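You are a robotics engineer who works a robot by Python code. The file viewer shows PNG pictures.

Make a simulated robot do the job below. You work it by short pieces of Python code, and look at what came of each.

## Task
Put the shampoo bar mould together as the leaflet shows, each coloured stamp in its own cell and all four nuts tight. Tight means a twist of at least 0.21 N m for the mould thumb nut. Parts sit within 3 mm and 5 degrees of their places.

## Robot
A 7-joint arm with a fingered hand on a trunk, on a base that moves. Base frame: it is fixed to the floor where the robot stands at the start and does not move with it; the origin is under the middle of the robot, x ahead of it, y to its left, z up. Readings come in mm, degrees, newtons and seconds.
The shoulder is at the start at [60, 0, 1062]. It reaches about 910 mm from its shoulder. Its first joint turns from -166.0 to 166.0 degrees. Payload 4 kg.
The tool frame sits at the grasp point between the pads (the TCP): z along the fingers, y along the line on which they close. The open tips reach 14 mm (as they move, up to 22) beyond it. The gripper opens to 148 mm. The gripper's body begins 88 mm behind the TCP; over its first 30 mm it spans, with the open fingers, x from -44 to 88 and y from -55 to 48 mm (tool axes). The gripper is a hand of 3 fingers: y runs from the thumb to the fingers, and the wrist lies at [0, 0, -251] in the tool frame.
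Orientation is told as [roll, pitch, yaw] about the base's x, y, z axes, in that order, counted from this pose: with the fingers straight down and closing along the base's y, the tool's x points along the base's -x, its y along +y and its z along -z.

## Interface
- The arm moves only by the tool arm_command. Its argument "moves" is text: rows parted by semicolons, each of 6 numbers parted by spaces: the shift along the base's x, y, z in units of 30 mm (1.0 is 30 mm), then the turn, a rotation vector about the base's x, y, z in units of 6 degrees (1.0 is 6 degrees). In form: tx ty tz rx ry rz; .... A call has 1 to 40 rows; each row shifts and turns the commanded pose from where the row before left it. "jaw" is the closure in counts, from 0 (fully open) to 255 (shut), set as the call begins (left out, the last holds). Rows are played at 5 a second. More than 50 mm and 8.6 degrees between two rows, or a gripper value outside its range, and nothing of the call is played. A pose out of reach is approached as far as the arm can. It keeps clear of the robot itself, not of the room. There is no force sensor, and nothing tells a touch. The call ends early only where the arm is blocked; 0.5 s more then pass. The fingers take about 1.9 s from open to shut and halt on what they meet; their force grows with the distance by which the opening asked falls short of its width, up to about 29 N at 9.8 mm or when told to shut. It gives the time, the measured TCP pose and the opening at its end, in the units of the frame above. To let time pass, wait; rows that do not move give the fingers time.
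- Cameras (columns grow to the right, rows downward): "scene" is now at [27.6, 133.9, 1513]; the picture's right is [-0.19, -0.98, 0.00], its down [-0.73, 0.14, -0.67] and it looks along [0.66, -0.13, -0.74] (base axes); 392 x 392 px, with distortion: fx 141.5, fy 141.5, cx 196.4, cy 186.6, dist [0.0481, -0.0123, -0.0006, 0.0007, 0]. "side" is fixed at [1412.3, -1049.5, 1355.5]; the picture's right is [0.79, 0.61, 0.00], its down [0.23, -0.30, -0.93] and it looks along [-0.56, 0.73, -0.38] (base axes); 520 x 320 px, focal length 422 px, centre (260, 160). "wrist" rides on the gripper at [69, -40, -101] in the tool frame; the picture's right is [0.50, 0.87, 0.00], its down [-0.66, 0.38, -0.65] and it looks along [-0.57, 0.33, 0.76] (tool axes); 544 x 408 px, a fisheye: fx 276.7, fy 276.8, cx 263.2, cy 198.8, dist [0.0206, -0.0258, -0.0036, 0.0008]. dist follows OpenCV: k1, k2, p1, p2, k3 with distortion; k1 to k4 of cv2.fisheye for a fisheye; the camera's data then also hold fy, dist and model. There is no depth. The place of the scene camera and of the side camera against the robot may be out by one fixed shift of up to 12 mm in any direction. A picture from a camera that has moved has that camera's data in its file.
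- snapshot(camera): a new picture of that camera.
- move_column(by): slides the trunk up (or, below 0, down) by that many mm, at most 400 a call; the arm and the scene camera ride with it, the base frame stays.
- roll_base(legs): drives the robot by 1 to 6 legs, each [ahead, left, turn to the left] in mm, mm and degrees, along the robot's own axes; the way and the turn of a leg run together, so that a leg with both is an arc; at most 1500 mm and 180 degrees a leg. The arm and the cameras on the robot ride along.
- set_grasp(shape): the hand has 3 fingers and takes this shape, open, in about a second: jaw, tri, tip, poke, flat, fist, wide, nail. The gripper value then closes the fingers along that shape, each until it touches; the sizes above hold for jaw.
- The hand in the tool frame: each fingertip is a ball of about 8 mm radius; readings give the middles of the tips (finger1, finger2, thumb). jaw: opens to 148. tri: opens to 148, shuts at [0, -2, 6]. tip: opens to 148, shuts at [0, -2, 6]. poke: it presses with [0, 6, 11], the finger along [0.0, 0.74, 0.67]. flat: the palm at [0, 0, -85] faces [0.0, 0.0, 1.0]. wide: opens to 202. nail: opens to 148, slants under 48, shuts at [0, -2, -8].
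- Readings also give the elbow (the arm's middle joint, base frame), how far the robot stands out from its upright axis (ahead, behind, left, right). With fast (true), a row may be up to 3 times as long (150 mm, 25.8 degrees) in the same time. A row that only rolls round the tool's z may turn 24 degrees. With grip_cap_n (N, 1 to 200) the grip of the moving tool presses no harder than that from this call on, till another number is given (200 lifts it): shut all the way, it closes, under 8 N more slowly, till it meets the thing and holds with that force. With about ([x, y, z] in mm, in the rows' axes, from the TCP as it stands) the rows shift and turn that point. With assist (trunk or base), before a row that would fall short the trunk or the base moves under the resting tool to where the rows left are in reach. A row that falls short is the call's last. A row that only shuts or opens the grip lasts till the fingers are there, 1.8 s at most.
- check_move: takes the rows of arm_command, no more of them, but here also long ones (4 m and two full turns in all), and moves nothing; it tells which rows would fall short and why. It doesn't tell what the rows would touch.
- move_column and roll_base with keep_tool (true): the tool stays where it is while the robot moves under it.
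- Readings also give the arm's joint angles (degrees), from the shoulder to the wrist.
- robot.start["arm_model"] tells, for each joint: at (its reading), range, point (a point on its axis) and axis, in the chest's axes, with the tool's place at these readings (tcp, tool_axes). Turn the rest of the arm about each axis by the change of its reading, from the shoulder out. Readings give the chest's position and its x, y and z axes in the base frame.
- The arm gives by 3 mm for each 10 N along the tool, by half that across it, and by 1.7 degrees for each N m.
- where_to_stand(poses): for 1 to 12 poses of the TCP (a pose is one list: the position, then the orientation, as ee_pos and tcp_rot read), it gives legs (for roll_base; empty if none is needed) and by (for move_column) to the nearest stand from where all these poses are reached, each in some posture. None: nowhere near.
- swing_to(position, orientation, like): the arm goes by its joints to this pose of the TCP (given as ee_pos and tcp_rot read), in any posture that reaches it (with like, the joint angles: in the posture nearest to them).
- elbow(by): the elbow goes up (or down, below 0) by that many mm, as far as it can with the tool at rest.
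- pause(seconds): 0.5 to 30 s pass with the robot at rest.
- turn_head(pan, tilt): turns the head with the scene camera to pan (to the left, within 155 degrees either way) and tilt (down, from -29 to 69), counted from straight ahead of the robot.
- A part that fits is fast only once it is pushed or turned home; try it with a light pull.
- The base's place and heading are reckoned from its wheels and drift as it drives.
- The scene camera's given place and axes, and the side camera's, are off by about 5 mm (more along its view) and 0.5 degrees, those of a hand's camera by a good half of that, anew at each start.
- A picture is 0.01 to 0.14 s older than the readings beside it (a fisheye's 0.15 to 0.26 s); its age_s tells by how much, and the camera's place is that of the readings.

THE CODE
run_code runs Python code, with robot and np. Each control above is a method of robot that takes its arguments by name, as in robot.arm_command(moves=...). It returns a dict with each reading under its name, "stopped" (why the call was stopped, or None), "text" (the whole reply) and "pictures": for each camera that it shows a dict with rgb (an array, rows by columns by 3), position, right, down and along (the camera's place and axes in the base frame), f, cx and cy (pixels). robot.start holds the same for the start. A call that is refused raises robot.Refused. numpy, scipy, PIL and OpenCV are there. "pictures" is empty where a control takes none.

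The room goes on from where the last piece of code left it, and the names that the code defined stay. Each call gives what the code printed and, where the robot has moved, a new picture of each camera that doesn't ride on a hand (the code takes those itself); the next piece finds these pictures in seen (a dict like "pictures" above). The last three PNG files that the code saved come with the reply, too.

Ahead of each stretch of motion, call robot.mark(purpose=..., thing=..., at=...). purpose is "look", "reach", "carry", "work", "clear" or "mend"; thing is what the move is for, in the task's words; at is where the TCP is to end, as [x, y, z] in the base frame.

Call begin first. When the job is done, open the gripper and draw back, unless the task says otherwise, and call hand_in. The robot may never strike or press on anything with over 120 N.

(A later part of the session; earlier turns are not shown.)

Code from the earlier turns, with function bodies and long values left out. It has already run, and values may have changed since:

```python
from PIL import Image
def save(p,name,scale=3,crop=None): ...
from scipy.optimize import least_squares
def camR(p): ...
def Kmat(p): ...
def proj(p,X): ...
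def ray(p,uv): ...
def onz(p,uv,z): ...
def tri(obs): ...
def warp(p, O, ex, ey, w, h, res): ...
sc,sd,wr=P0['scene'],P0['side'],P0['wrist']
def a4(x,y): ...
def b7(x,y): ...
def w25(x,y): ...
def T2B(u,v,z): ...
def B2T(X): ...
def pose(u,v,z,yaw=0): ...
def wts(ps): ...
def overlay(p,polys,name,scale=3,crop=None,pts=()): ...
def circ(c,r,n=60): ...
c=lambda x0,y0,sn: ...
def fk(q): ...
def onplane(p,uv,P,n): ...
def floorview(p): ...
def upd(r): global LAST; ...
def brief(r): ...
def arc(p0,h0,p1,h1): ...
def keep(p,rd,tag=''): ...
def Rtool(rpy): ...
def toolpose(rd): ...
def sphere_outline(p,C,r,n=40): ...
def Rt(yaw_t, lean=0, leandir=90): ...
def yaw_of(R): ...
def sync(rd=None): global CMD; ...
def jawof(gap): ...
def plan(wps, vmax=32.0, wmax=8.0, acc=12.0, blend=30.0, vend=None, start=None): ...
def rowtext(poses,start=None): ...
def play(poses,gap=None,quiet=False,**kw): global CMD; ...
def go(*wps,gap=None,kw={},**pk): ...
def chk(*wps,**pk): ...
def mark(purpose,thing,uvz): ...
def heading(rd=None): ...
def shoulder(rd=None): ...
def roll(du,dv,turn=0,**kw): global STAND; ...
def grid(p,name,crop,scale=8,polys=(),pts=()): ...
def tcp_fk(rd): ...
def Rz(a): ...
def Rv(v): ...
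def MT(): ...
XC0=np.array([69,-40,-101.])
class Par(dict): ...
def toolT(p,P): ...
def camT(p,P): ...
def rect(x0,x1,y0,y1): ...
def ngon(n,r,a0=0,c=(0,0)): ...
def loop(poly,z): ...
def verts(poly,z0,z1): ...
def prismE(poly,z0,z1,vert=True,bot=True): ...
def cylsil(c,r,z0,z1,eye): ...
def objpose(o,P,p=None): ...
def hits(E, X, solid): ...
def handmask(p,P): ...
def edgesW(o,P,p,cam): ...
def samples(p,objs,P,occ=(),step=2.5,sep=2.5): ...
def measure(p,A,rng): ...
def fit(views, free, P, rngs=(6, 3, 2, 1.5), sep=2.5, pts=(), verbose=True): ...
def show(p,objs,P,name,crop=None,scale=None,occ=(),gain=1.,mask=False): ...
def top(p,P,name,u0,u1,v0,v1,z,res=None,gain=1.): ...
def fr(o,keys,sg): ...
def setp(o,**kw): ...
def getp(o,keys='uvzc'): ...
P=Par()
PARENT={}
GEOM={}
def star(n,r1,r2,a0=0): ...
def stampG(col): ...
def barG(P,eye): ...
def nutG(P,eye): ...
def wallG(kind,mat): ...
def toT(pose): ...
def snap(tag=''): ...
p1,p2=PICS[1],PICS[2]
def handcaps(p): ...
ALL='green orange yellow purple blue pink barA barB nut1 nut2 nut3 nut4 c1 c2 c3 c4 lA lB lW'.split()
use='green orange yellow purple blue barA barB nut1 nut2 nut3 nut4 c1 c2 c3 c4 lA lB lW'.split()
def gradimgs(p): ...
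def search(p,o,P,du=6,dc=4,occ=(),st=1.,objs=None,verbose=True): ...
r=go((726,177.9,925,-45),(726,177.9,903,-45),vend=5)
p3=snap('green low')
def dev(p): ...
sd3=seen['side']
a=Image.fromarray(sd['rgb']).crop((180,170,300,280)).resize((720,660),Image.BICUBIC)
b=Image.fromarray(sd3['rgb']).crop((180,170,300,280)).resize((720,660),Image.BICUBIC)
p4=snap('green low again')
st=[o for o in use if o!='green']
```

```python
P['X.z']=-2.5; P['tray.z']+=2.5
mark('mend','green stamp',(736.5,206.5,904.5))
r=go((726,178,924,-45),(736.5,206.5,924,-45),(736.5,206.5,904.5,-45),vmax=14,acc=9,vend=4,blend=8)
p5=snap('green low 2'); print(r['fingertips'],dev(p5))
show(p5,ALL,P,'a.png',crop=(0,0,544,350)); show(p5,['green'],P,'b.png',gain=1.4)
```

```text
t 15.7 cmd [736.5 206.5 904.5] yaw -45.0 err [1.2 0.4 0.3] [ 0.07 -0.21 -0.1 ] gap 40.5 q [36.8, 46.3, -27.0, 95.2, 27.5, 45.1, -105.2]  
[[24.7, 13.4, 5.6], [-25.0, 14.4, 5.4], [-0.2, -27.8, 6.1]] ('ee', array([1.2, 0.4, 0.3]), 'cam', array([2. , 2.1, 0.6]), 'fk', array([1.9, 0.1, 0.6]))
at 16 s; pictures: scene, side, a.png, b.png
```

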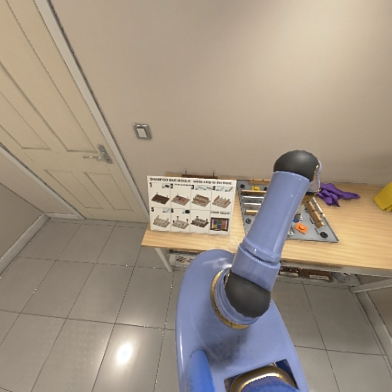

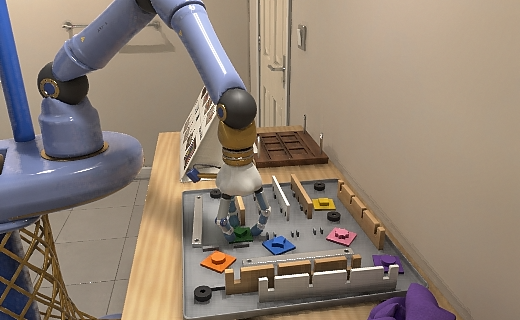

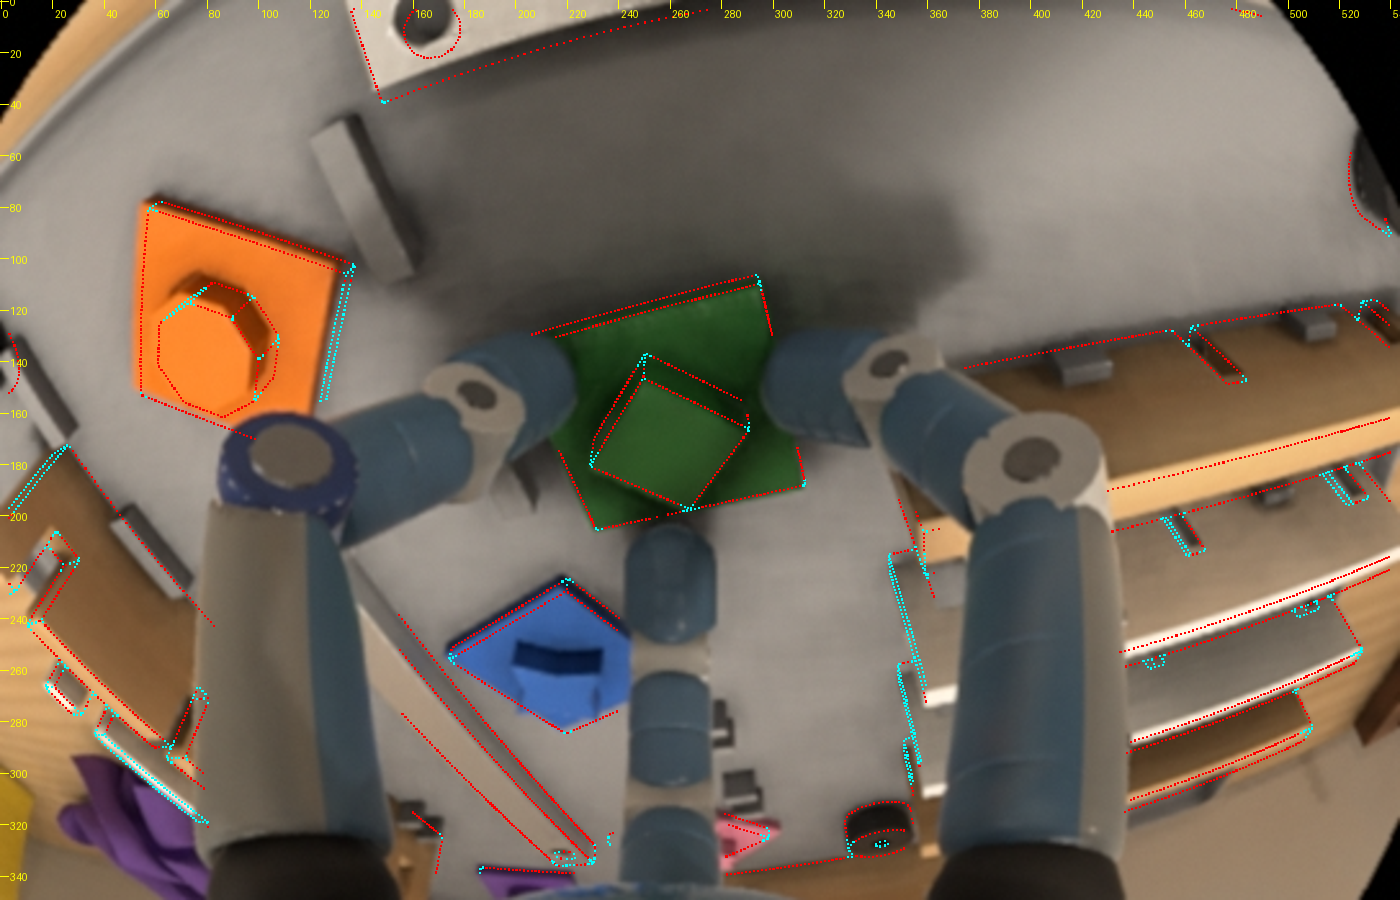

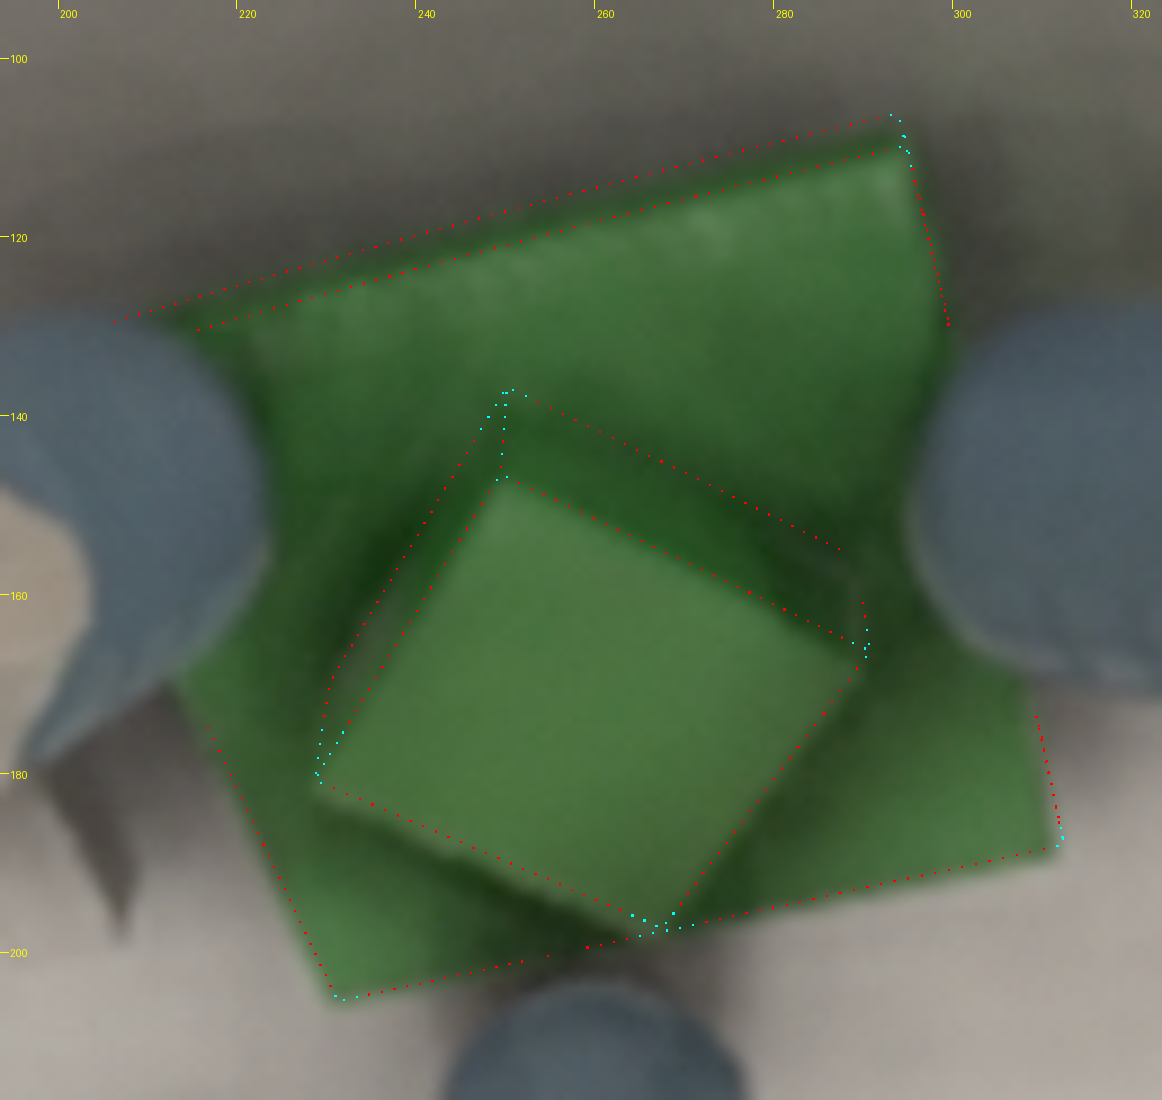

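```python
setp('green0',r=P['green.r'])
near=['barA','orange','blue','nut1','c1','c2','c3','barB','lB','green']
fit([(p5,near,st)],{**fr('v5','uvz',3),**fr('v5','abc',.5)},P,rngs=(6,4,2,1.5))
free={}
use0=[o if o!='green' else 'green0' for o in use]
for o in use+['green0']:
    free.update(fr(o,'uv' if o.startswith('nut') else 'uvc',5))
free.update({'tray.z':8}); free.update(fr('s1','uv',4)); free.update(fr('s1','c',.4)); free.update(fr('v1','z',.8)); free.update(fr('v1','ab',.12)); free.update(fr('X','abc',.3))
free.update(fr('st','wte',1)); free.update(fr('bar','l w t hs hr',1)); free.update(fr('nut','rt',1)); free.update(fr('cross','l h sd so sw sn',2)); free.update(fr('long','l h sd so si',2)); free.update(fr('wall','wood white',1))
for o in('green','orange','purple'): free[o+'.r']=2
free.update(fr('v3','uvzabc',1.)); free.update(fr('v5','uvzabc',1.))
fit([(p1,use0,['pink']),(p2,use0,['pink']),(p3,use,['pink']),(p5,use,['pink'])],free,P,rngs=(2.5,2,1.5,1.2))
show(p5,ALL,P,'a.png',crop=(0,0,544,350))
```

```text
med res ['5:0.35(1182)']
 v5: u=-0.59(0.04) v=2.18(0.04) z=0.08(0.04) a=0.19(0.03) b=0.11(0.02) c=0.08(0.02)
med res ['1:0.21(678)', '2:0.15(1378)', '3:0.16(1358)', '5:0.16(1333)']
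 green: u=736.72(0.39) v=206.90(0.27) c=0.62(0.28)
 orange: u=821.00(0.39) v=159.12(0.41) c=49.07(0.23)
 yellow: u=638.78(1.26) v=418.22(1.18) c=-6.39(2.75)
 purple: u=882.20(1.34) v=466.15(1.15) c=-15.18(1.25)
 blue: u=788.27(0.64) v=281.10(0.49) c=23.27(0.29)
 barA: u=657.50(0.26) v=125.68(0.23) c=-2.74(0.20)
 barB: u=837.39(0.76) v=307.79(0.84) c=89.79(0.20)
 nut1: u=547.36(0.49) v=172.65(0.60)
 nut2: u=553.09(1.31) v=435.21(1.33)
 nut3: u=704.30(1.10) v=425.38(0.87)
 nut4: u=912.27(0.62) v=126.80(0.71)
 c1: u=617.17(0.47) v=217.35(0.42) c=0.33(0.21)
 c2: u=616.40(0.61) v=266.26(0.50) c=0.20(0.22)
 c3: u=615.79(0.78) v=315.28(0.61) c=0.27(0.25)
 c4: u=614.94(0.93) v=364.40(0.73) c=0.37(0.30)
 lA: u=715.50(1.30) v=473.55(0.96) c=0.55(0.53)
 lB: u=905.68(0.79) v=281.79(0.82) c=90.66(0.21)
 lW: u=942.28(1.03) v=333.06(1.03) c=86.94(0.27)
 green0: u=726.33(0.30) v=178.05(0.22) c=0.10(0.37)
 tray: z=882.35(0.39)
 s1: u=-2.14(0.84) v=2.81(0.76) c=-0.05(0.06)
 v1: z=-0.08(0.63) a=-0.00(0.09) b=-0.24(0.09)
 X: a=-0.07(0.05) b=0.11(0.13) c=0.15(0.15)
 st: w=48.51(0.12) t=4.97(0.07) e=9.15(0.10)
 bar: l=211.16(0.46) w=17.71(0.09) t=9.93(0.10) hs=188.04(0.41) hr=4.89(0.05)
 nut: r=14.26(0.08) t=13.28(0.15)
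 cross: l=156.12(0.37) h=43.64(0.15) sd=22.32(0.19) so=64.33(0.21) sw=10.87(0.31) sn=6.58(0.26)
 long: l=233.19(0.67) h=44.50(0.13) sd=22.85(0.19) so=97.12(0.31) si=31.33(0.26)
 wall: wood=10.45(0.07) white=6.94(0.09)
 green: r=16.04(0.09)
 orange: r=13.70(0.07)
 purple: r=12.93(0.48)
 v3: u=0.20(0.11) v=4.05(0.07) z=7.23(0.13) a=1.10(0.03) b=-0.36(0.03) c=0.10(0.02)
 v5: u=-0.52(0.14) v=2.31(0.09) z=-0.04(0.14) a=0.16(0.03) b=0.07(0.03) c=0.10(0.02)
at 16 s; pictures: a.png
```

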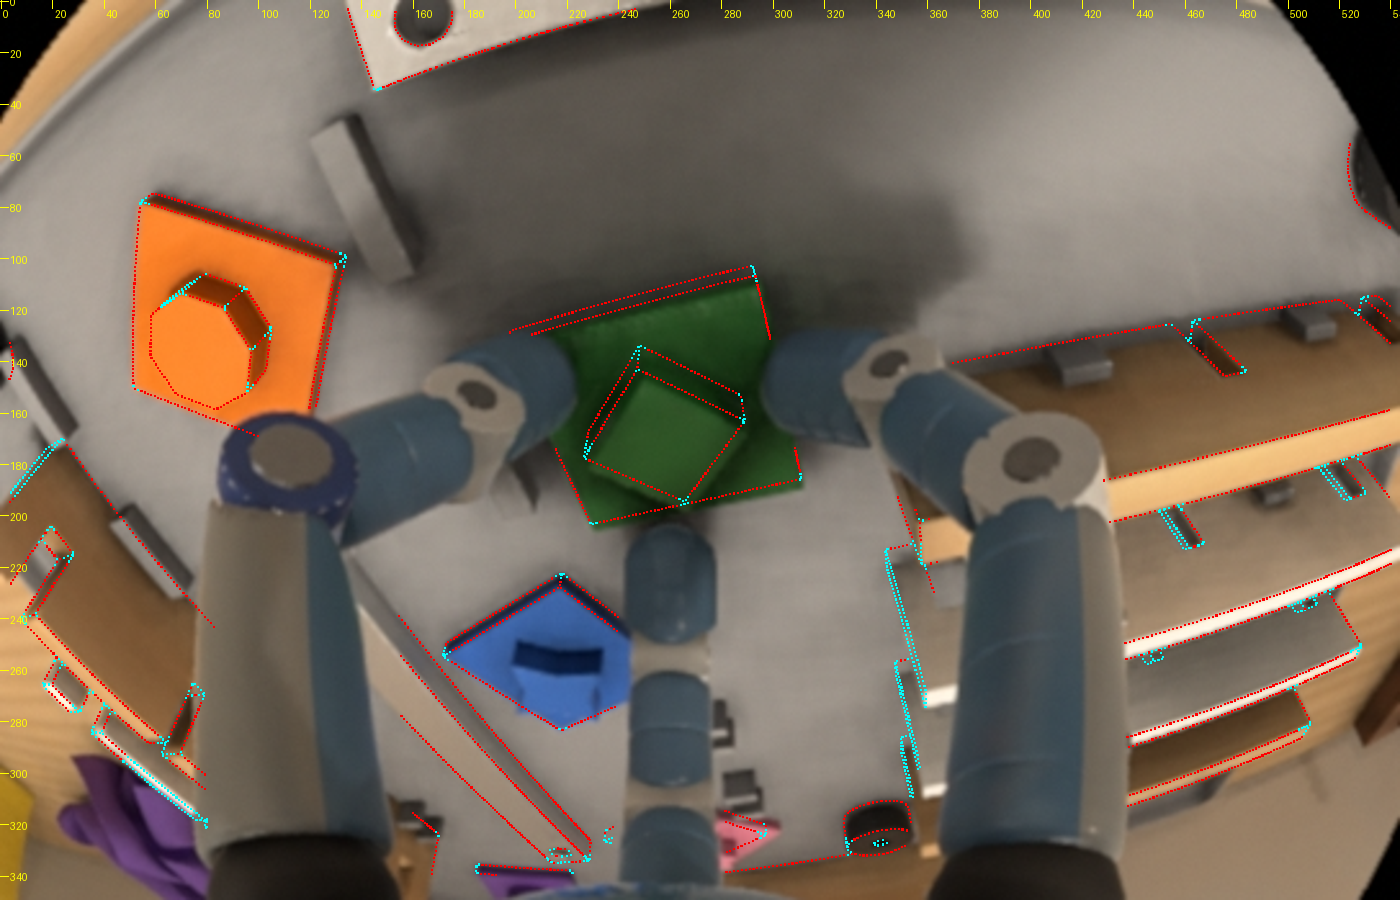

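```python
def grip(gap=0,cap=None,n=1):
    kw={} if cap is None else dict(grip_cap_n=cap)
    r=play([CMD]*n,gap,**kw); print('   tips',r['fingertips']); return r
r=grip(0,9)
p6=snap('green gripped')
mark('carry','green stamp',(257,432,925))
r=go((736.5,206.5,965,-45),acc=8); print(r['fingertips'])
p7=snap('green lifted')
save(p6,'a.png',5,(160,80,370,250)); save(p7,'b.png',5,(160,80,370,250))
```

```text
t 16.6 cmd [736.5 206.5 904.5] yaw -45.0 err [1.4 0.3 0.4] [ 0.14 -0.28 -0.1 ] gap 28.5 q [36.7, 46.3, -27.0, 95.2, 27.4, 45.1, -105.2]  
   tips [[24.6, 13.9, 6.4], [-23.4, 14.2, 6.7], [-0.5, -18.7, 5.7]]
t 18.2 cmd [736.5 206.5 965. ] yaw -45.0 err [ 0.4 -1.7  2.6] [ 0.21 -0.21 -0.1 ] gap 22.0 q [35.1, 39.8, -29.4, 94.5, 23.5, 51.7, -102.6]  
[[16.6, 8.5, 4.4], [-14.3, 5.2, 2.8], [0.5, -8.8, 2.0]]
at 19 s; pictures: scene, side, a.png, b.png
```

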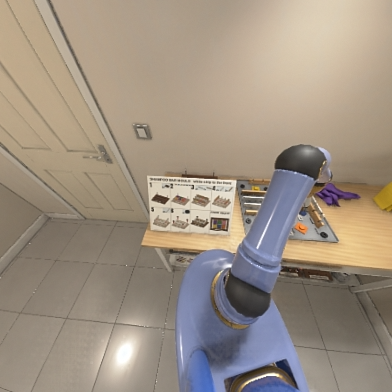

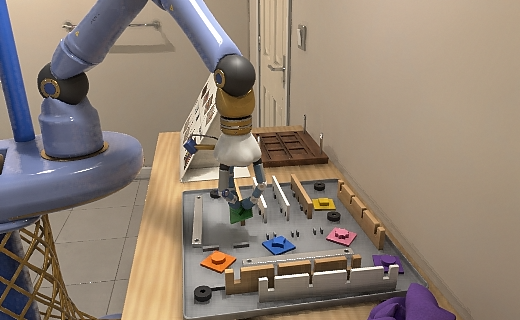

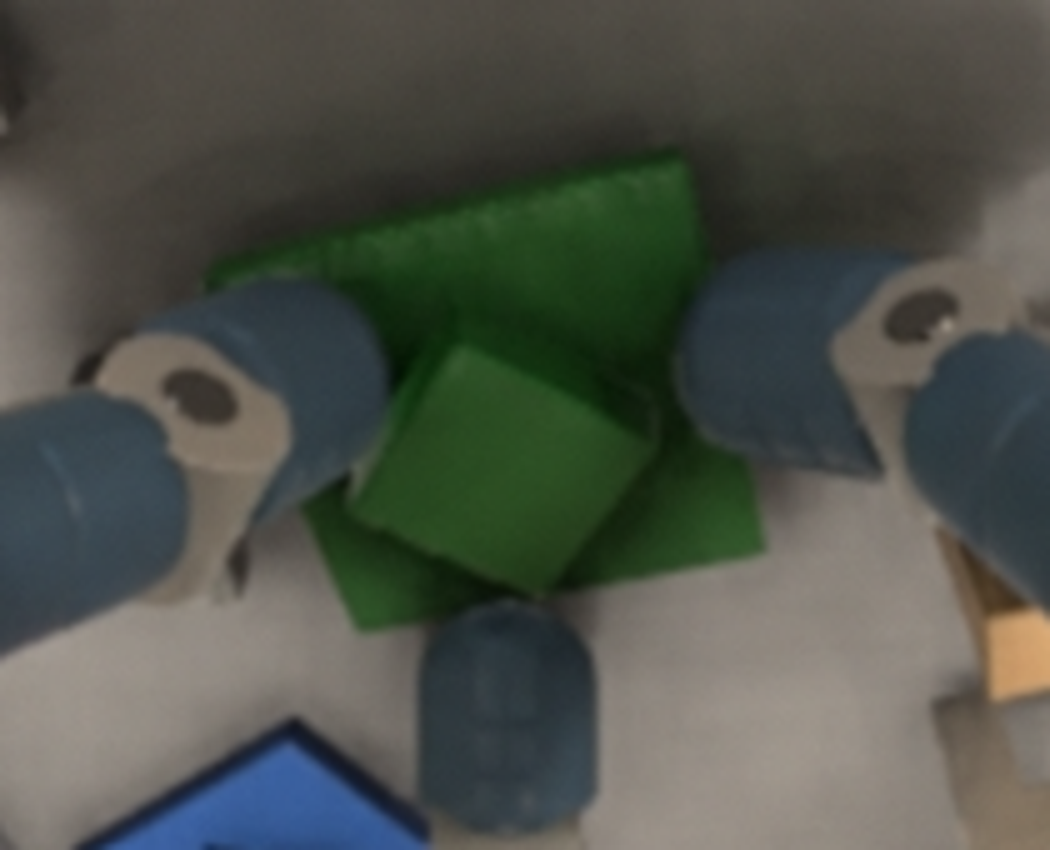

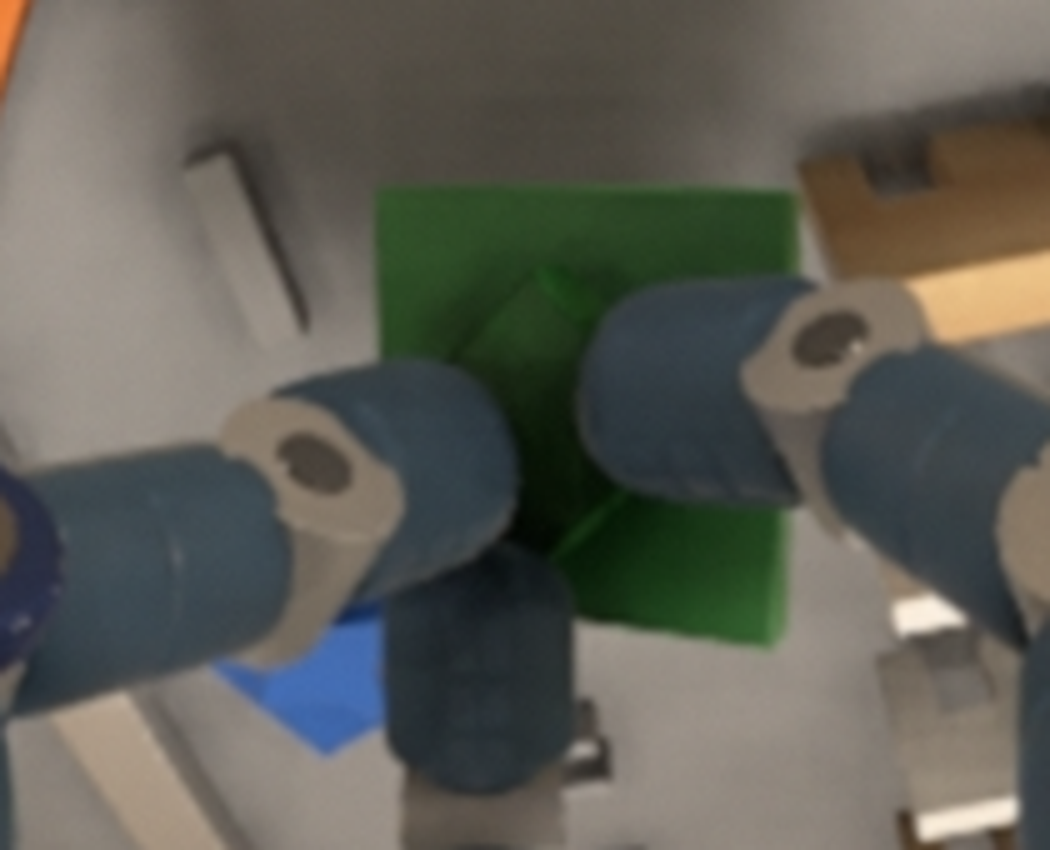

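```python
PARENT['hg']='tool'; GEOM['hg']=GEOM['green']
f5=c(160,80,5); h=P['st.w']/2
def pnp(p,o,pts,free,P):
    names=list(free); x0=np.array([P[k] for k in names]); sg=np.array(list(free.values()),float)
    def f(x):
        Q=Par(P); Q.update(zip(names,x)); t,R=objpose(o,Q,p); cam=camT(p,Q)
        return np.r_[np.concatenate([proj(cam,t+R@np.array(a,float))[0]-b for a,b in pts])/.5,(x-x0)/sg]
    r_=least_squares(f,x0); P.update(zip(names,map(float,r_.x))); print(dict(zip(names,r_.x.round(2))),(r_.fun[:2*len(pts)]*.5).round(1))
# stamp frame as on the table: +x = +U ; hand frame yaw = -45 -> c=45
setp('hg',u=0,v=0,z=-24,c=45,a=0,b=0)
pts=[((h,-h,5),f5(378,188)),((-h,-h,5),f5(797,190)),((-h,h,5),f5(772,645)),((0,-16,14.1),f5(548,275)),((-h,h,0),f5(788,628))]
pnp(p7,'hg',pts,{**fr('hg','uvz',20),**fr('hg','abc',40)},P)
t,R=objpose('hg',P,p7); print(t,R); print(np.array([t+R@[a*h,b*h,0] for a in(1,-1) for b in(1,-1)]))
show(p7,['hg'],P,'a.png',gain=1.4); save(seen['side'],'b.png',10,(205,160,285,250))
```

```text
{'hg.u': np.float64(-11.73), 'hg.v': np.float64(0.24), 'hg.z': np.float64(-29.6), 'hg.a': np.float64(6.68), 'hg.b': np.float64(31.24), 'hg.c': np.float64(34.6)} [-0.  -0.   0.1  1.2  1.  -0.4 -0.8 -0.9 -0.3  0.2]
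[728.37 214.96 935.4 ] [[ 0.93  0.24  0.29]
 [-0.09  0.89 -0.44]
 [-0.36  0.38  0.85]]
[[756.69 234.31 935.92]
 [745.03 191.08 917.26]
 [711.72 238.84 953.54]
 [700.06 195.61 934.87]]
at 19 s; pictures: a.png, b.png
```

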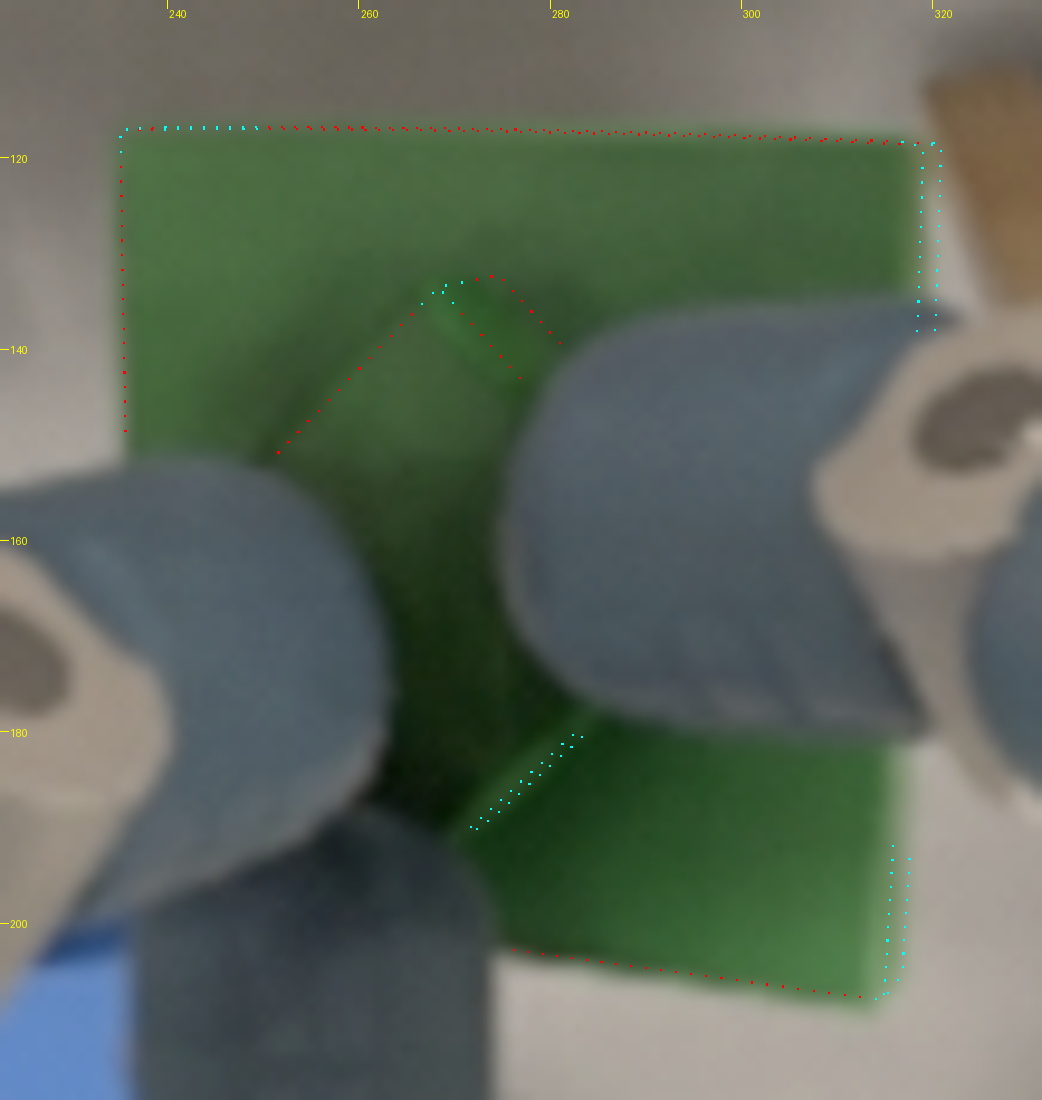

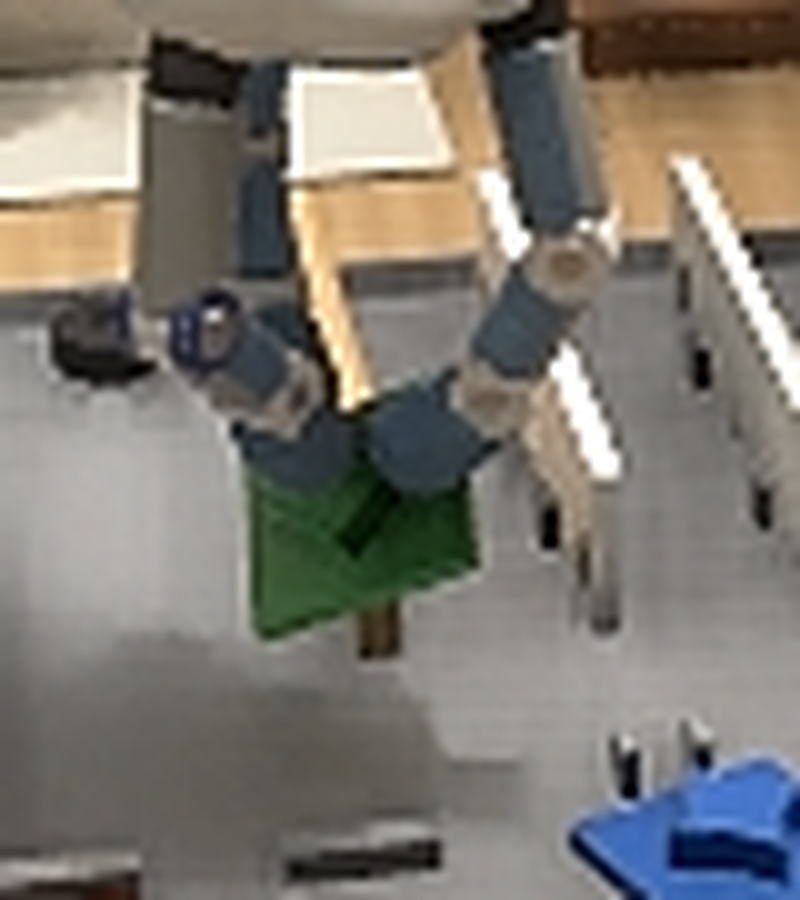

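```python
mark('mend','green stamp',(738,180,927))
r=go((738,180,945,-45),(738,180,927,-45),vmax=12,acc=8,vend=4,blend=10); print(r['fingertips'])
r=grip(42)
p8=snap('green set down'); print(dev(p8))
save(p8,'a.png',2.5)
```

```text
t 20.8 cmd [738. 180. 927.] yaw -45.0 err [0.3 0.7 0.5] [ 0.14 -0.14 -0.1 ] gap 21.6 q [36.5, 41.4, -29.1, 100.1, 26.8, 45.5, -107.7]  
[[16.6, 8.5, 4.4], [-14.3, 5.2, 2.8], [0.5, -8.8, 2.0]]
t 22.1 cmd [738. 180. 927.] yaw -45.0 err [0.4 0.9 0.8] [ 0.14 -0.14 -0.1 ] gap 42.7 q [36.5, 41.3, -29.1, 100.0, 26.8, 45.5, -107.7]  
   tips [[24.6, 13.7, 5.5], [-25.1, 13.9, 5.6], [0.0, -29.7, 5.7]]
('ee', array([0.4, 0.9, 0.8]), 'cam', array([1. , 0.8, 2.1]), 'fk', array([-0.3,  1.4,  2.3]))
at 22 s; pictures: scene, side, a.png
```

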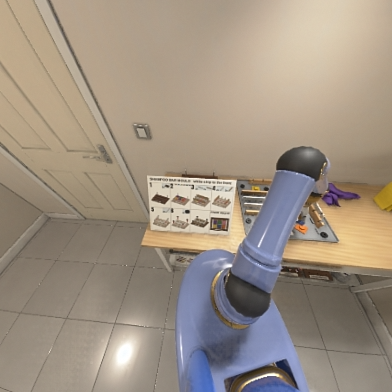

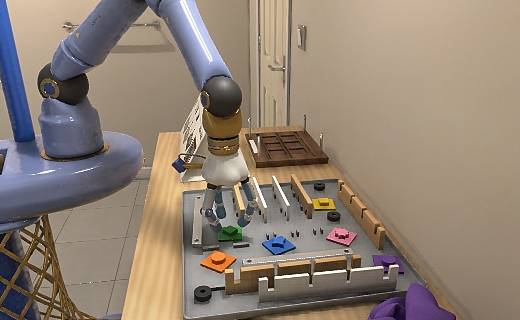

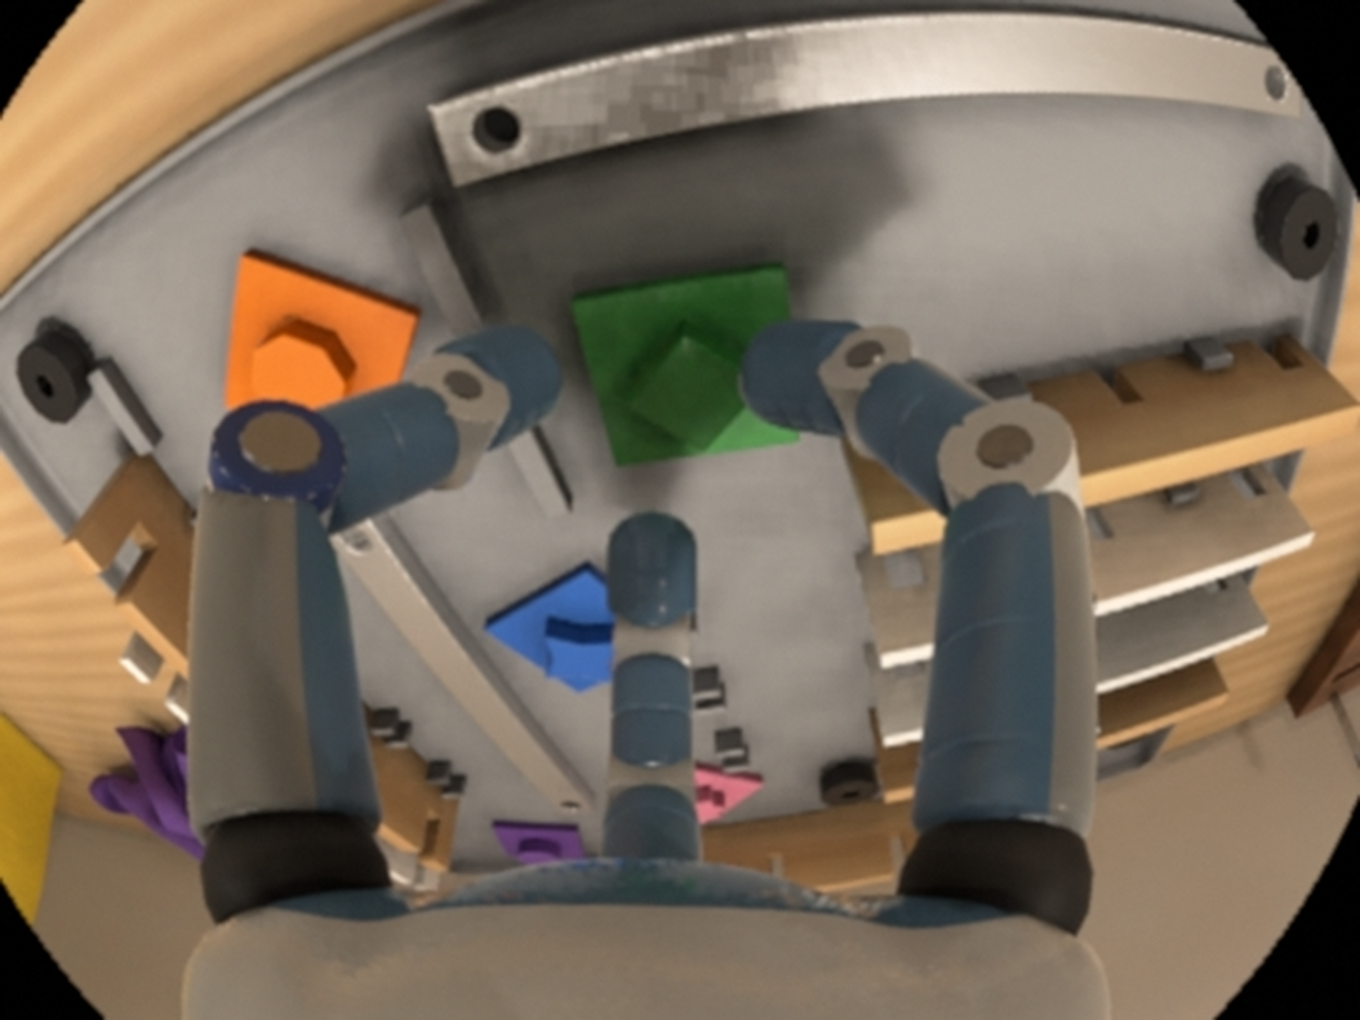

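```python
def locate(p,o,du=8,dc=8,occ=(),rngs=(3,2,1.5),keys=None):
    keys=keys or ('uv' if o.startswith('nut') else 'uvc')
    if du: search(p,o,P,du,dc if 'c' in keys else 0,occ=occ)
    fit([(p,[o],occ)],fr(o,keys,3),P,rngs=rngs)
setp('green',u=730,v=191,c=-8); locate(p8,'green',8,8)
show(p8,['green'],P,'a.png',gain=1.4)
gu,gv,_,gc=getp('green')
mark('mend','green stamp',(gu,gv,906))
r=go((gu,gv,920,-45+gc),(gu,gv,906,-45+gc),vmax=12,acc=8,vend=4,blend=8); print(r['fingertips'])
r=grip(0,9,n=3)
p9=snap('green gripped 2'); print(dev(p9)); save(p9,'b.png',5,(160,80,370,250))
```

```text
search green 0.51 [ 0. -3.] 2.0
med res ['8:0.15(167)']
 green: u=729.57(0.07) v=187.85(0.04) c=-4.93(0.16)
t 23.6 cmd [729.6 187.9 906. ] yaw -49.9 err [ 0.1 -0.6  0.9] [ 0.13 -0.15  0.03] gap 42.7 q [35.4, 43.8, -28.7, 100.4, 29.0, 43.2, -102.9]  
[[24.6, 13.7, 5.5], [-25.1, 13.9, 5.6], [0.0, -29.7, 5.7]]
t 25.4 cmd [729.6 187.9 906. ] yaw -49.9 err [-0.1 -0.1  3.3] [ 0.13 -0.15  0.03] gap 22.7 q [35.4, 43.7, -28.8, 100.3, 28.9, 43.3, -102.9]  
   tips [[16.4, 8.4, 4.1], [-14.6, 5.9, 4.4], [-0.4, -12.2, 3.2]]
('ee', array([-0.1, -0.1,  3.3]), 'cam', array([0.3, 0.4, 3.3]), 'fk', array([-0.2, -0.1,  3.1]))
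at 25 s; pictures: scene, side, a.png, b.png
```

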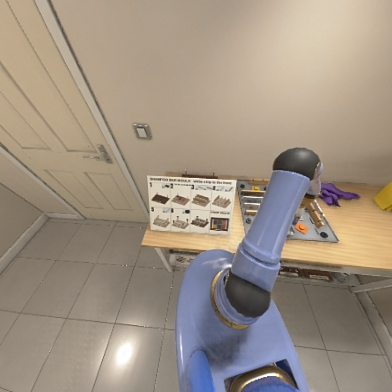

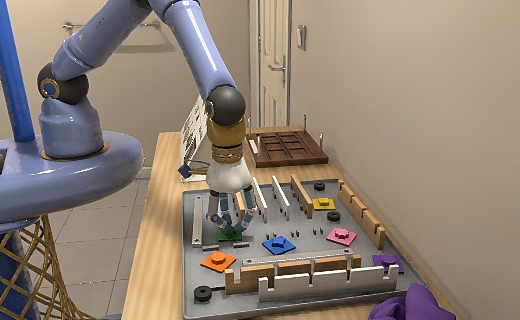

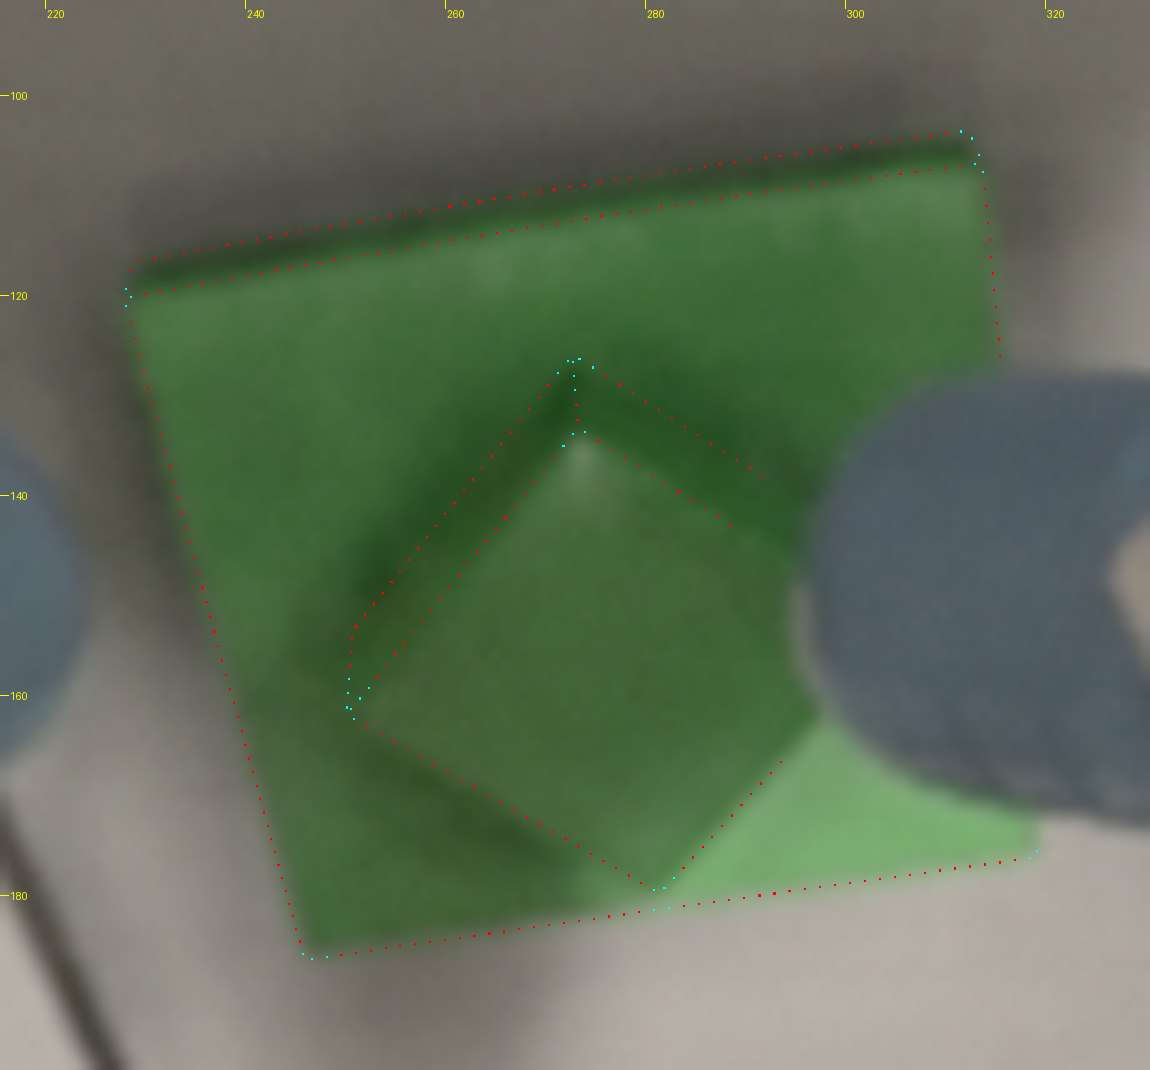

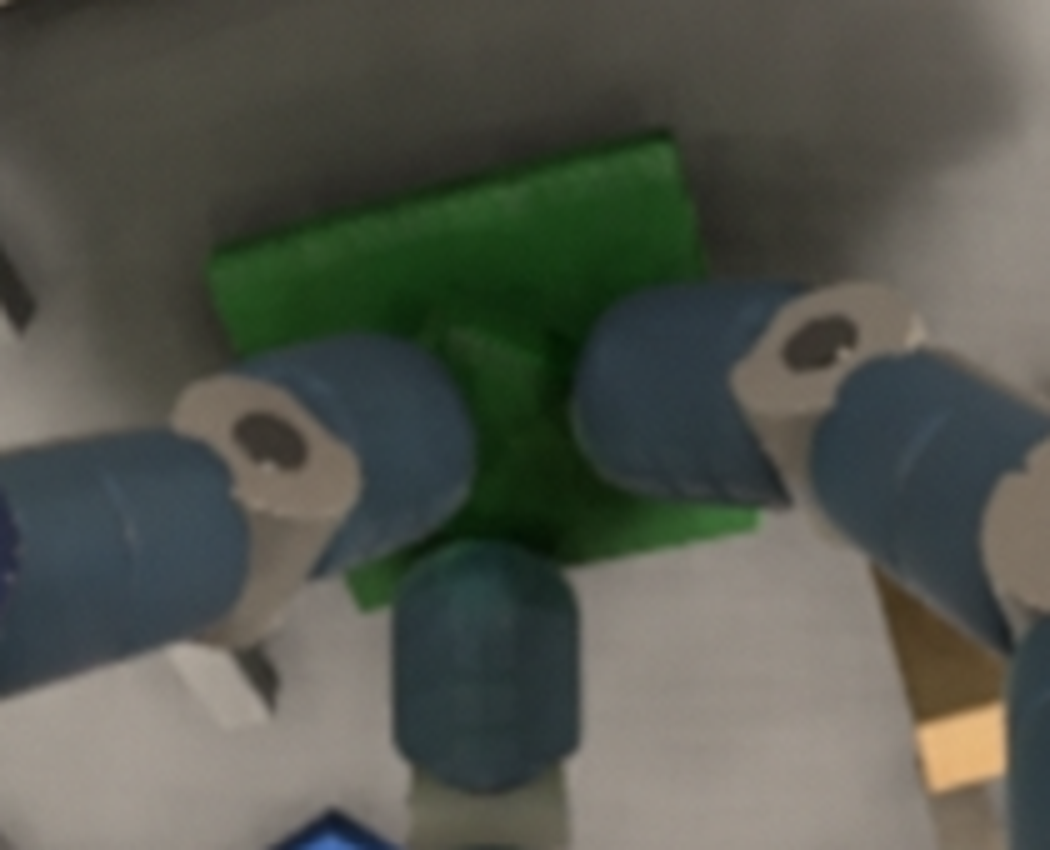

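```python
mark('mend','green stamp',(gu,gv,930))
r=play([CMD]*2+plan([(T2B(gu,gv,930),CMD[1])],acc=8),42)
r=upd(robot.set_grasp(shape='nail')); print(r['text'])
r=grip(38)
p10=snap('nail 38'); print(dev(p10)); save(p10,'a.png',5,(130,60,400,280)); save(robot.snapshot(camera='side')['pictures']['side'],'b.png',10,(190,170,280,260))
```

```text
t 27.5 cmd [729.6 187.9 930. ] yaw -49.9 err [ 2.  -1.6  0.9] [ 0.06 -0.08  0.03] gap 42.6 q [34.8, 41.3, -29.9, 100.2, 27.3, 45.7, -101.9]  
t: 28.4
ee_pos: [899.3, -481.3, 931.0]
tcp_rot: [0.0, -0.1, -2.9]
finger_gap: 139.2
shape: nail
fingertips: [[70.5, 40.7, 6.2], [-70.4, 39.6, 6.1], [0.3, -79.3, 6.9]]
joint angles: [34.8, 41.3, -29.9, 100.2, 27.3, 45.7, -101.9]
elbow: [645.6, -429.4, 1381.7]
trunk travel left (down, up): [-586.0, 4.0]
robot x, y, heading: [393.0, -583.0, 62.8]
stands out: [399.0, 302.0, 324.0, 461.0]
chest position: [394.4, -584.2, 1150.5]
chest axes: [[0.4543, 0.8908, 0.0], [-0.8908, 0.4543, 0.0001], [0.0001, 0.0, 1.0]]
head pan, tilt: [-11.0, 47.9]
t 31.5 cmd [729.6 187.9 930. ] yaw -49.9 err [ 2.2 -1.5  1. ] [ 0.06 -0.08  0.03] gap 38.0 q [34.8, 41.3, -29.9, 100.2, 27.3, 45.7, -101.9]  
   tips [[23.5, 14.4, -8.7], [-23.2, 13.1, -7.5], [-0.4, -26.2, -8.5]]
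('ee', array([ 2.2, -1.5,  1. ]), 'cam', array([ 1.9, -0.6,  0.4]), 'fk', array([ 0.7, -1.4,  0.1]))
at 32 s; pictures: scene, side, a.png, b.png
```

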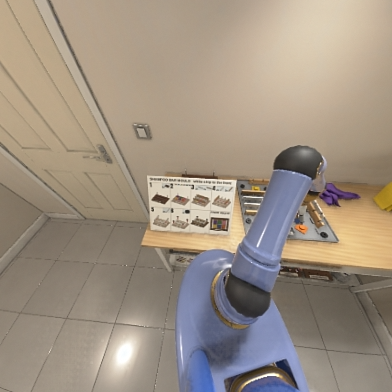

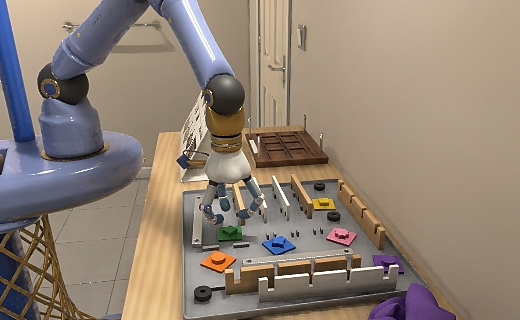

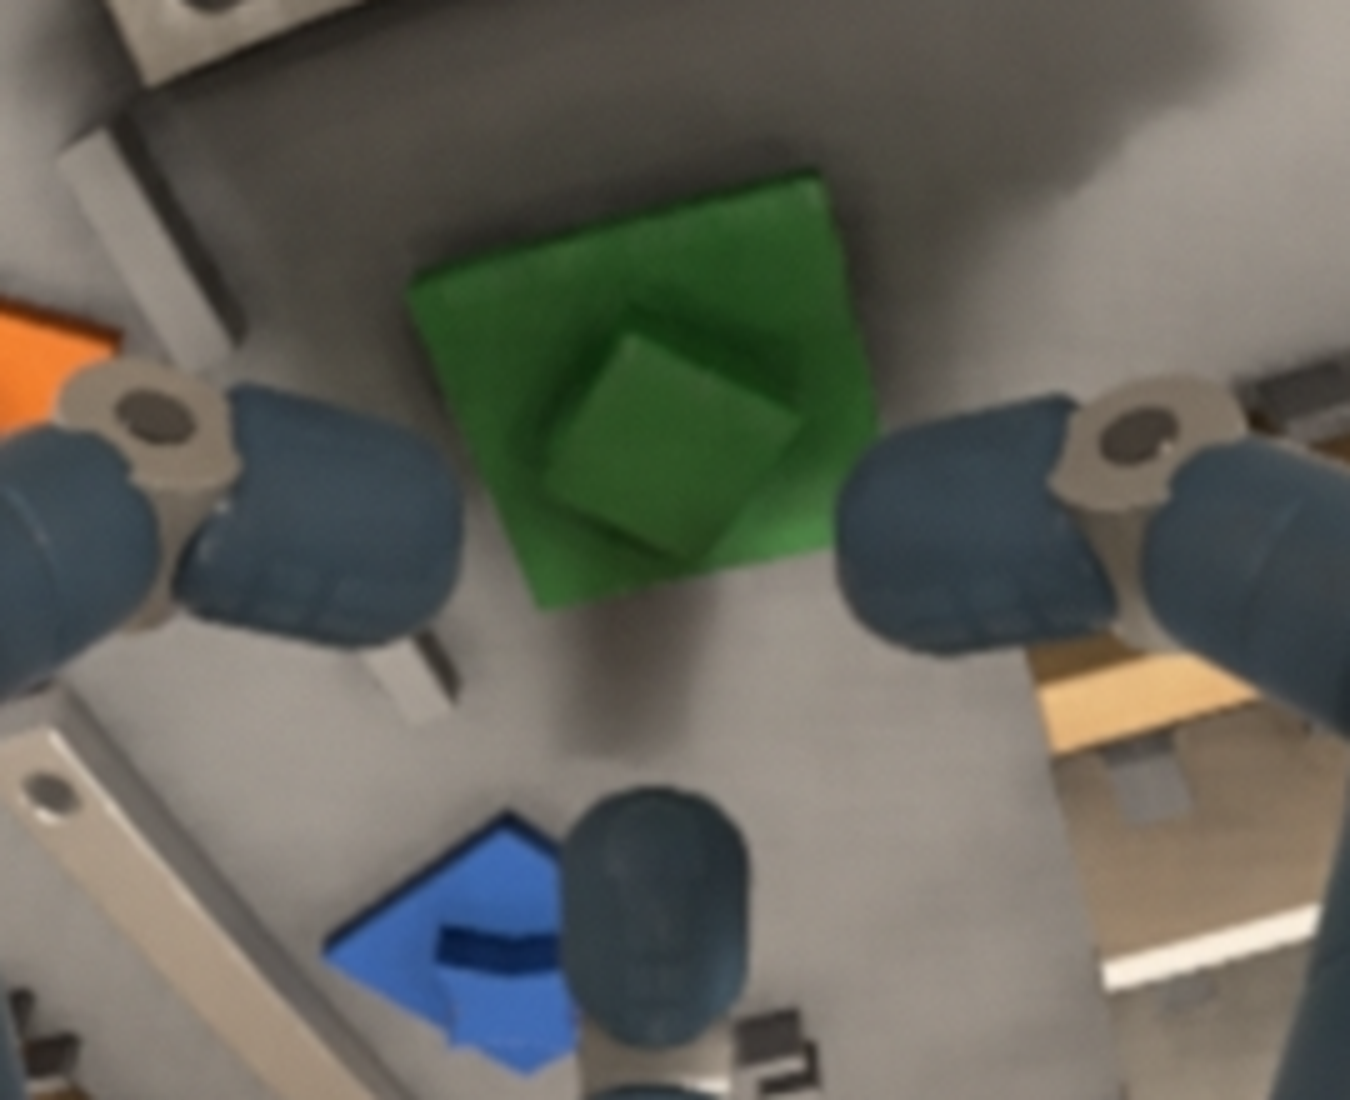

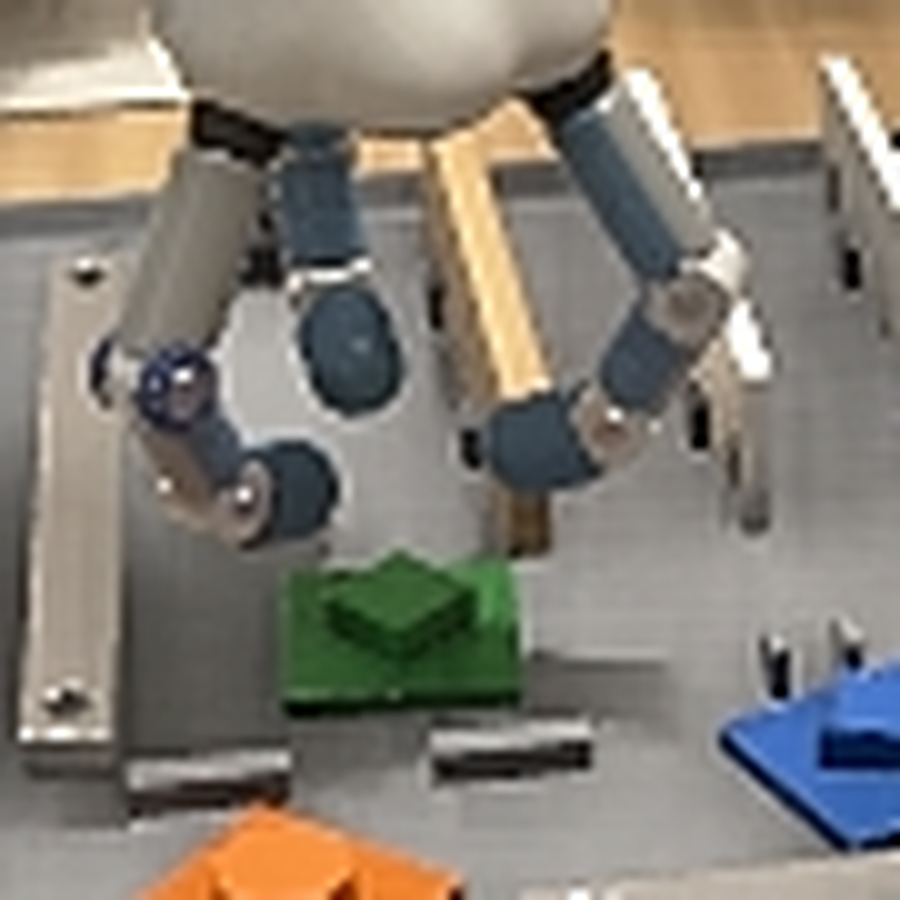

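```python
STATIC=['barA','orange','blue','nut1','c1','c2','c3','barB','lB']
def viewfit(p,objs,occ=(),rngs=(5,3,2,1.5),sg=(2,.3)):
    n='v%d'%p['id']; fit([(p,objs,occ)],{**fr(n,'uvz',sg[0]),**fr(n,'abc',sg[1])},P,rngs=rngs)
for q in(p8,p9,p10):
    viewfit(q,STATIC,ALL); print('  ',dev(q))
    locate(q,'green',3,2)
show(p10,ALL,P,'a.png',crop=(0,0,544,350),mask=True)
```

```text
med res ['8:0.16(1110)']
 v8: u=-1.43(0.06) v=2.26(0.03) z=0.75(0.05) a=0.17(0.03) b=0.01(0.02) c=0.05(0.01)
   ('ee', array([0.4, 0.9, 0.8]), 'cam', array([1. , 0.8, 2.1]), 'fk', array([-0.3,  1.4,  2.3]))
search green 0.51 [-1.  3.] 0.0
med res ['8:0.24(166)']
 green: u=728.27(0.07) v=190.58(0.05) c=-4.94(0.17)
med res ['9:0.31(990)']
 v9: u=-1.77(0.06) v=1.98(0.02) z=0.62(0.05) a=0.07(0.04) b=-0.59(0.02) c=0.03(0.02)
   ('ee', array([-0.1, -0.1,  3.3]), 'cam', array([0.3, 0.4, 3.3]), 'fk', array([-0.2, -0.1,  3.1]))
search green 0.51 [ 0. -1.] 0.5
med res ['9:0.24(133)']
 green: u=728.03(0.09) v=189.52(0.05) c=-4.09(0.18)
med res ['10:0.17(1141)']
 v10: u=-0.69(0.06) v=0.37(0.03) z=-0.85(0.05) a=0.13(0.03) b=-0.06(0.02) c=-0.01(0.01)
   ('ee', array([ 2.2, -1.5,  1. ]), 'cam', array([ 1.9, -0.6,  0.4]), 'fk', array([ 0.7, -1.4,  0.1]))
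search green 0.48 [0. 1.] 0.0
med res ['10:0.23(186)']
 green: u=727.85(0.06) v=190.14(0.05) c=-4.33(0.18)
at 32 s; pictures: a.png
```

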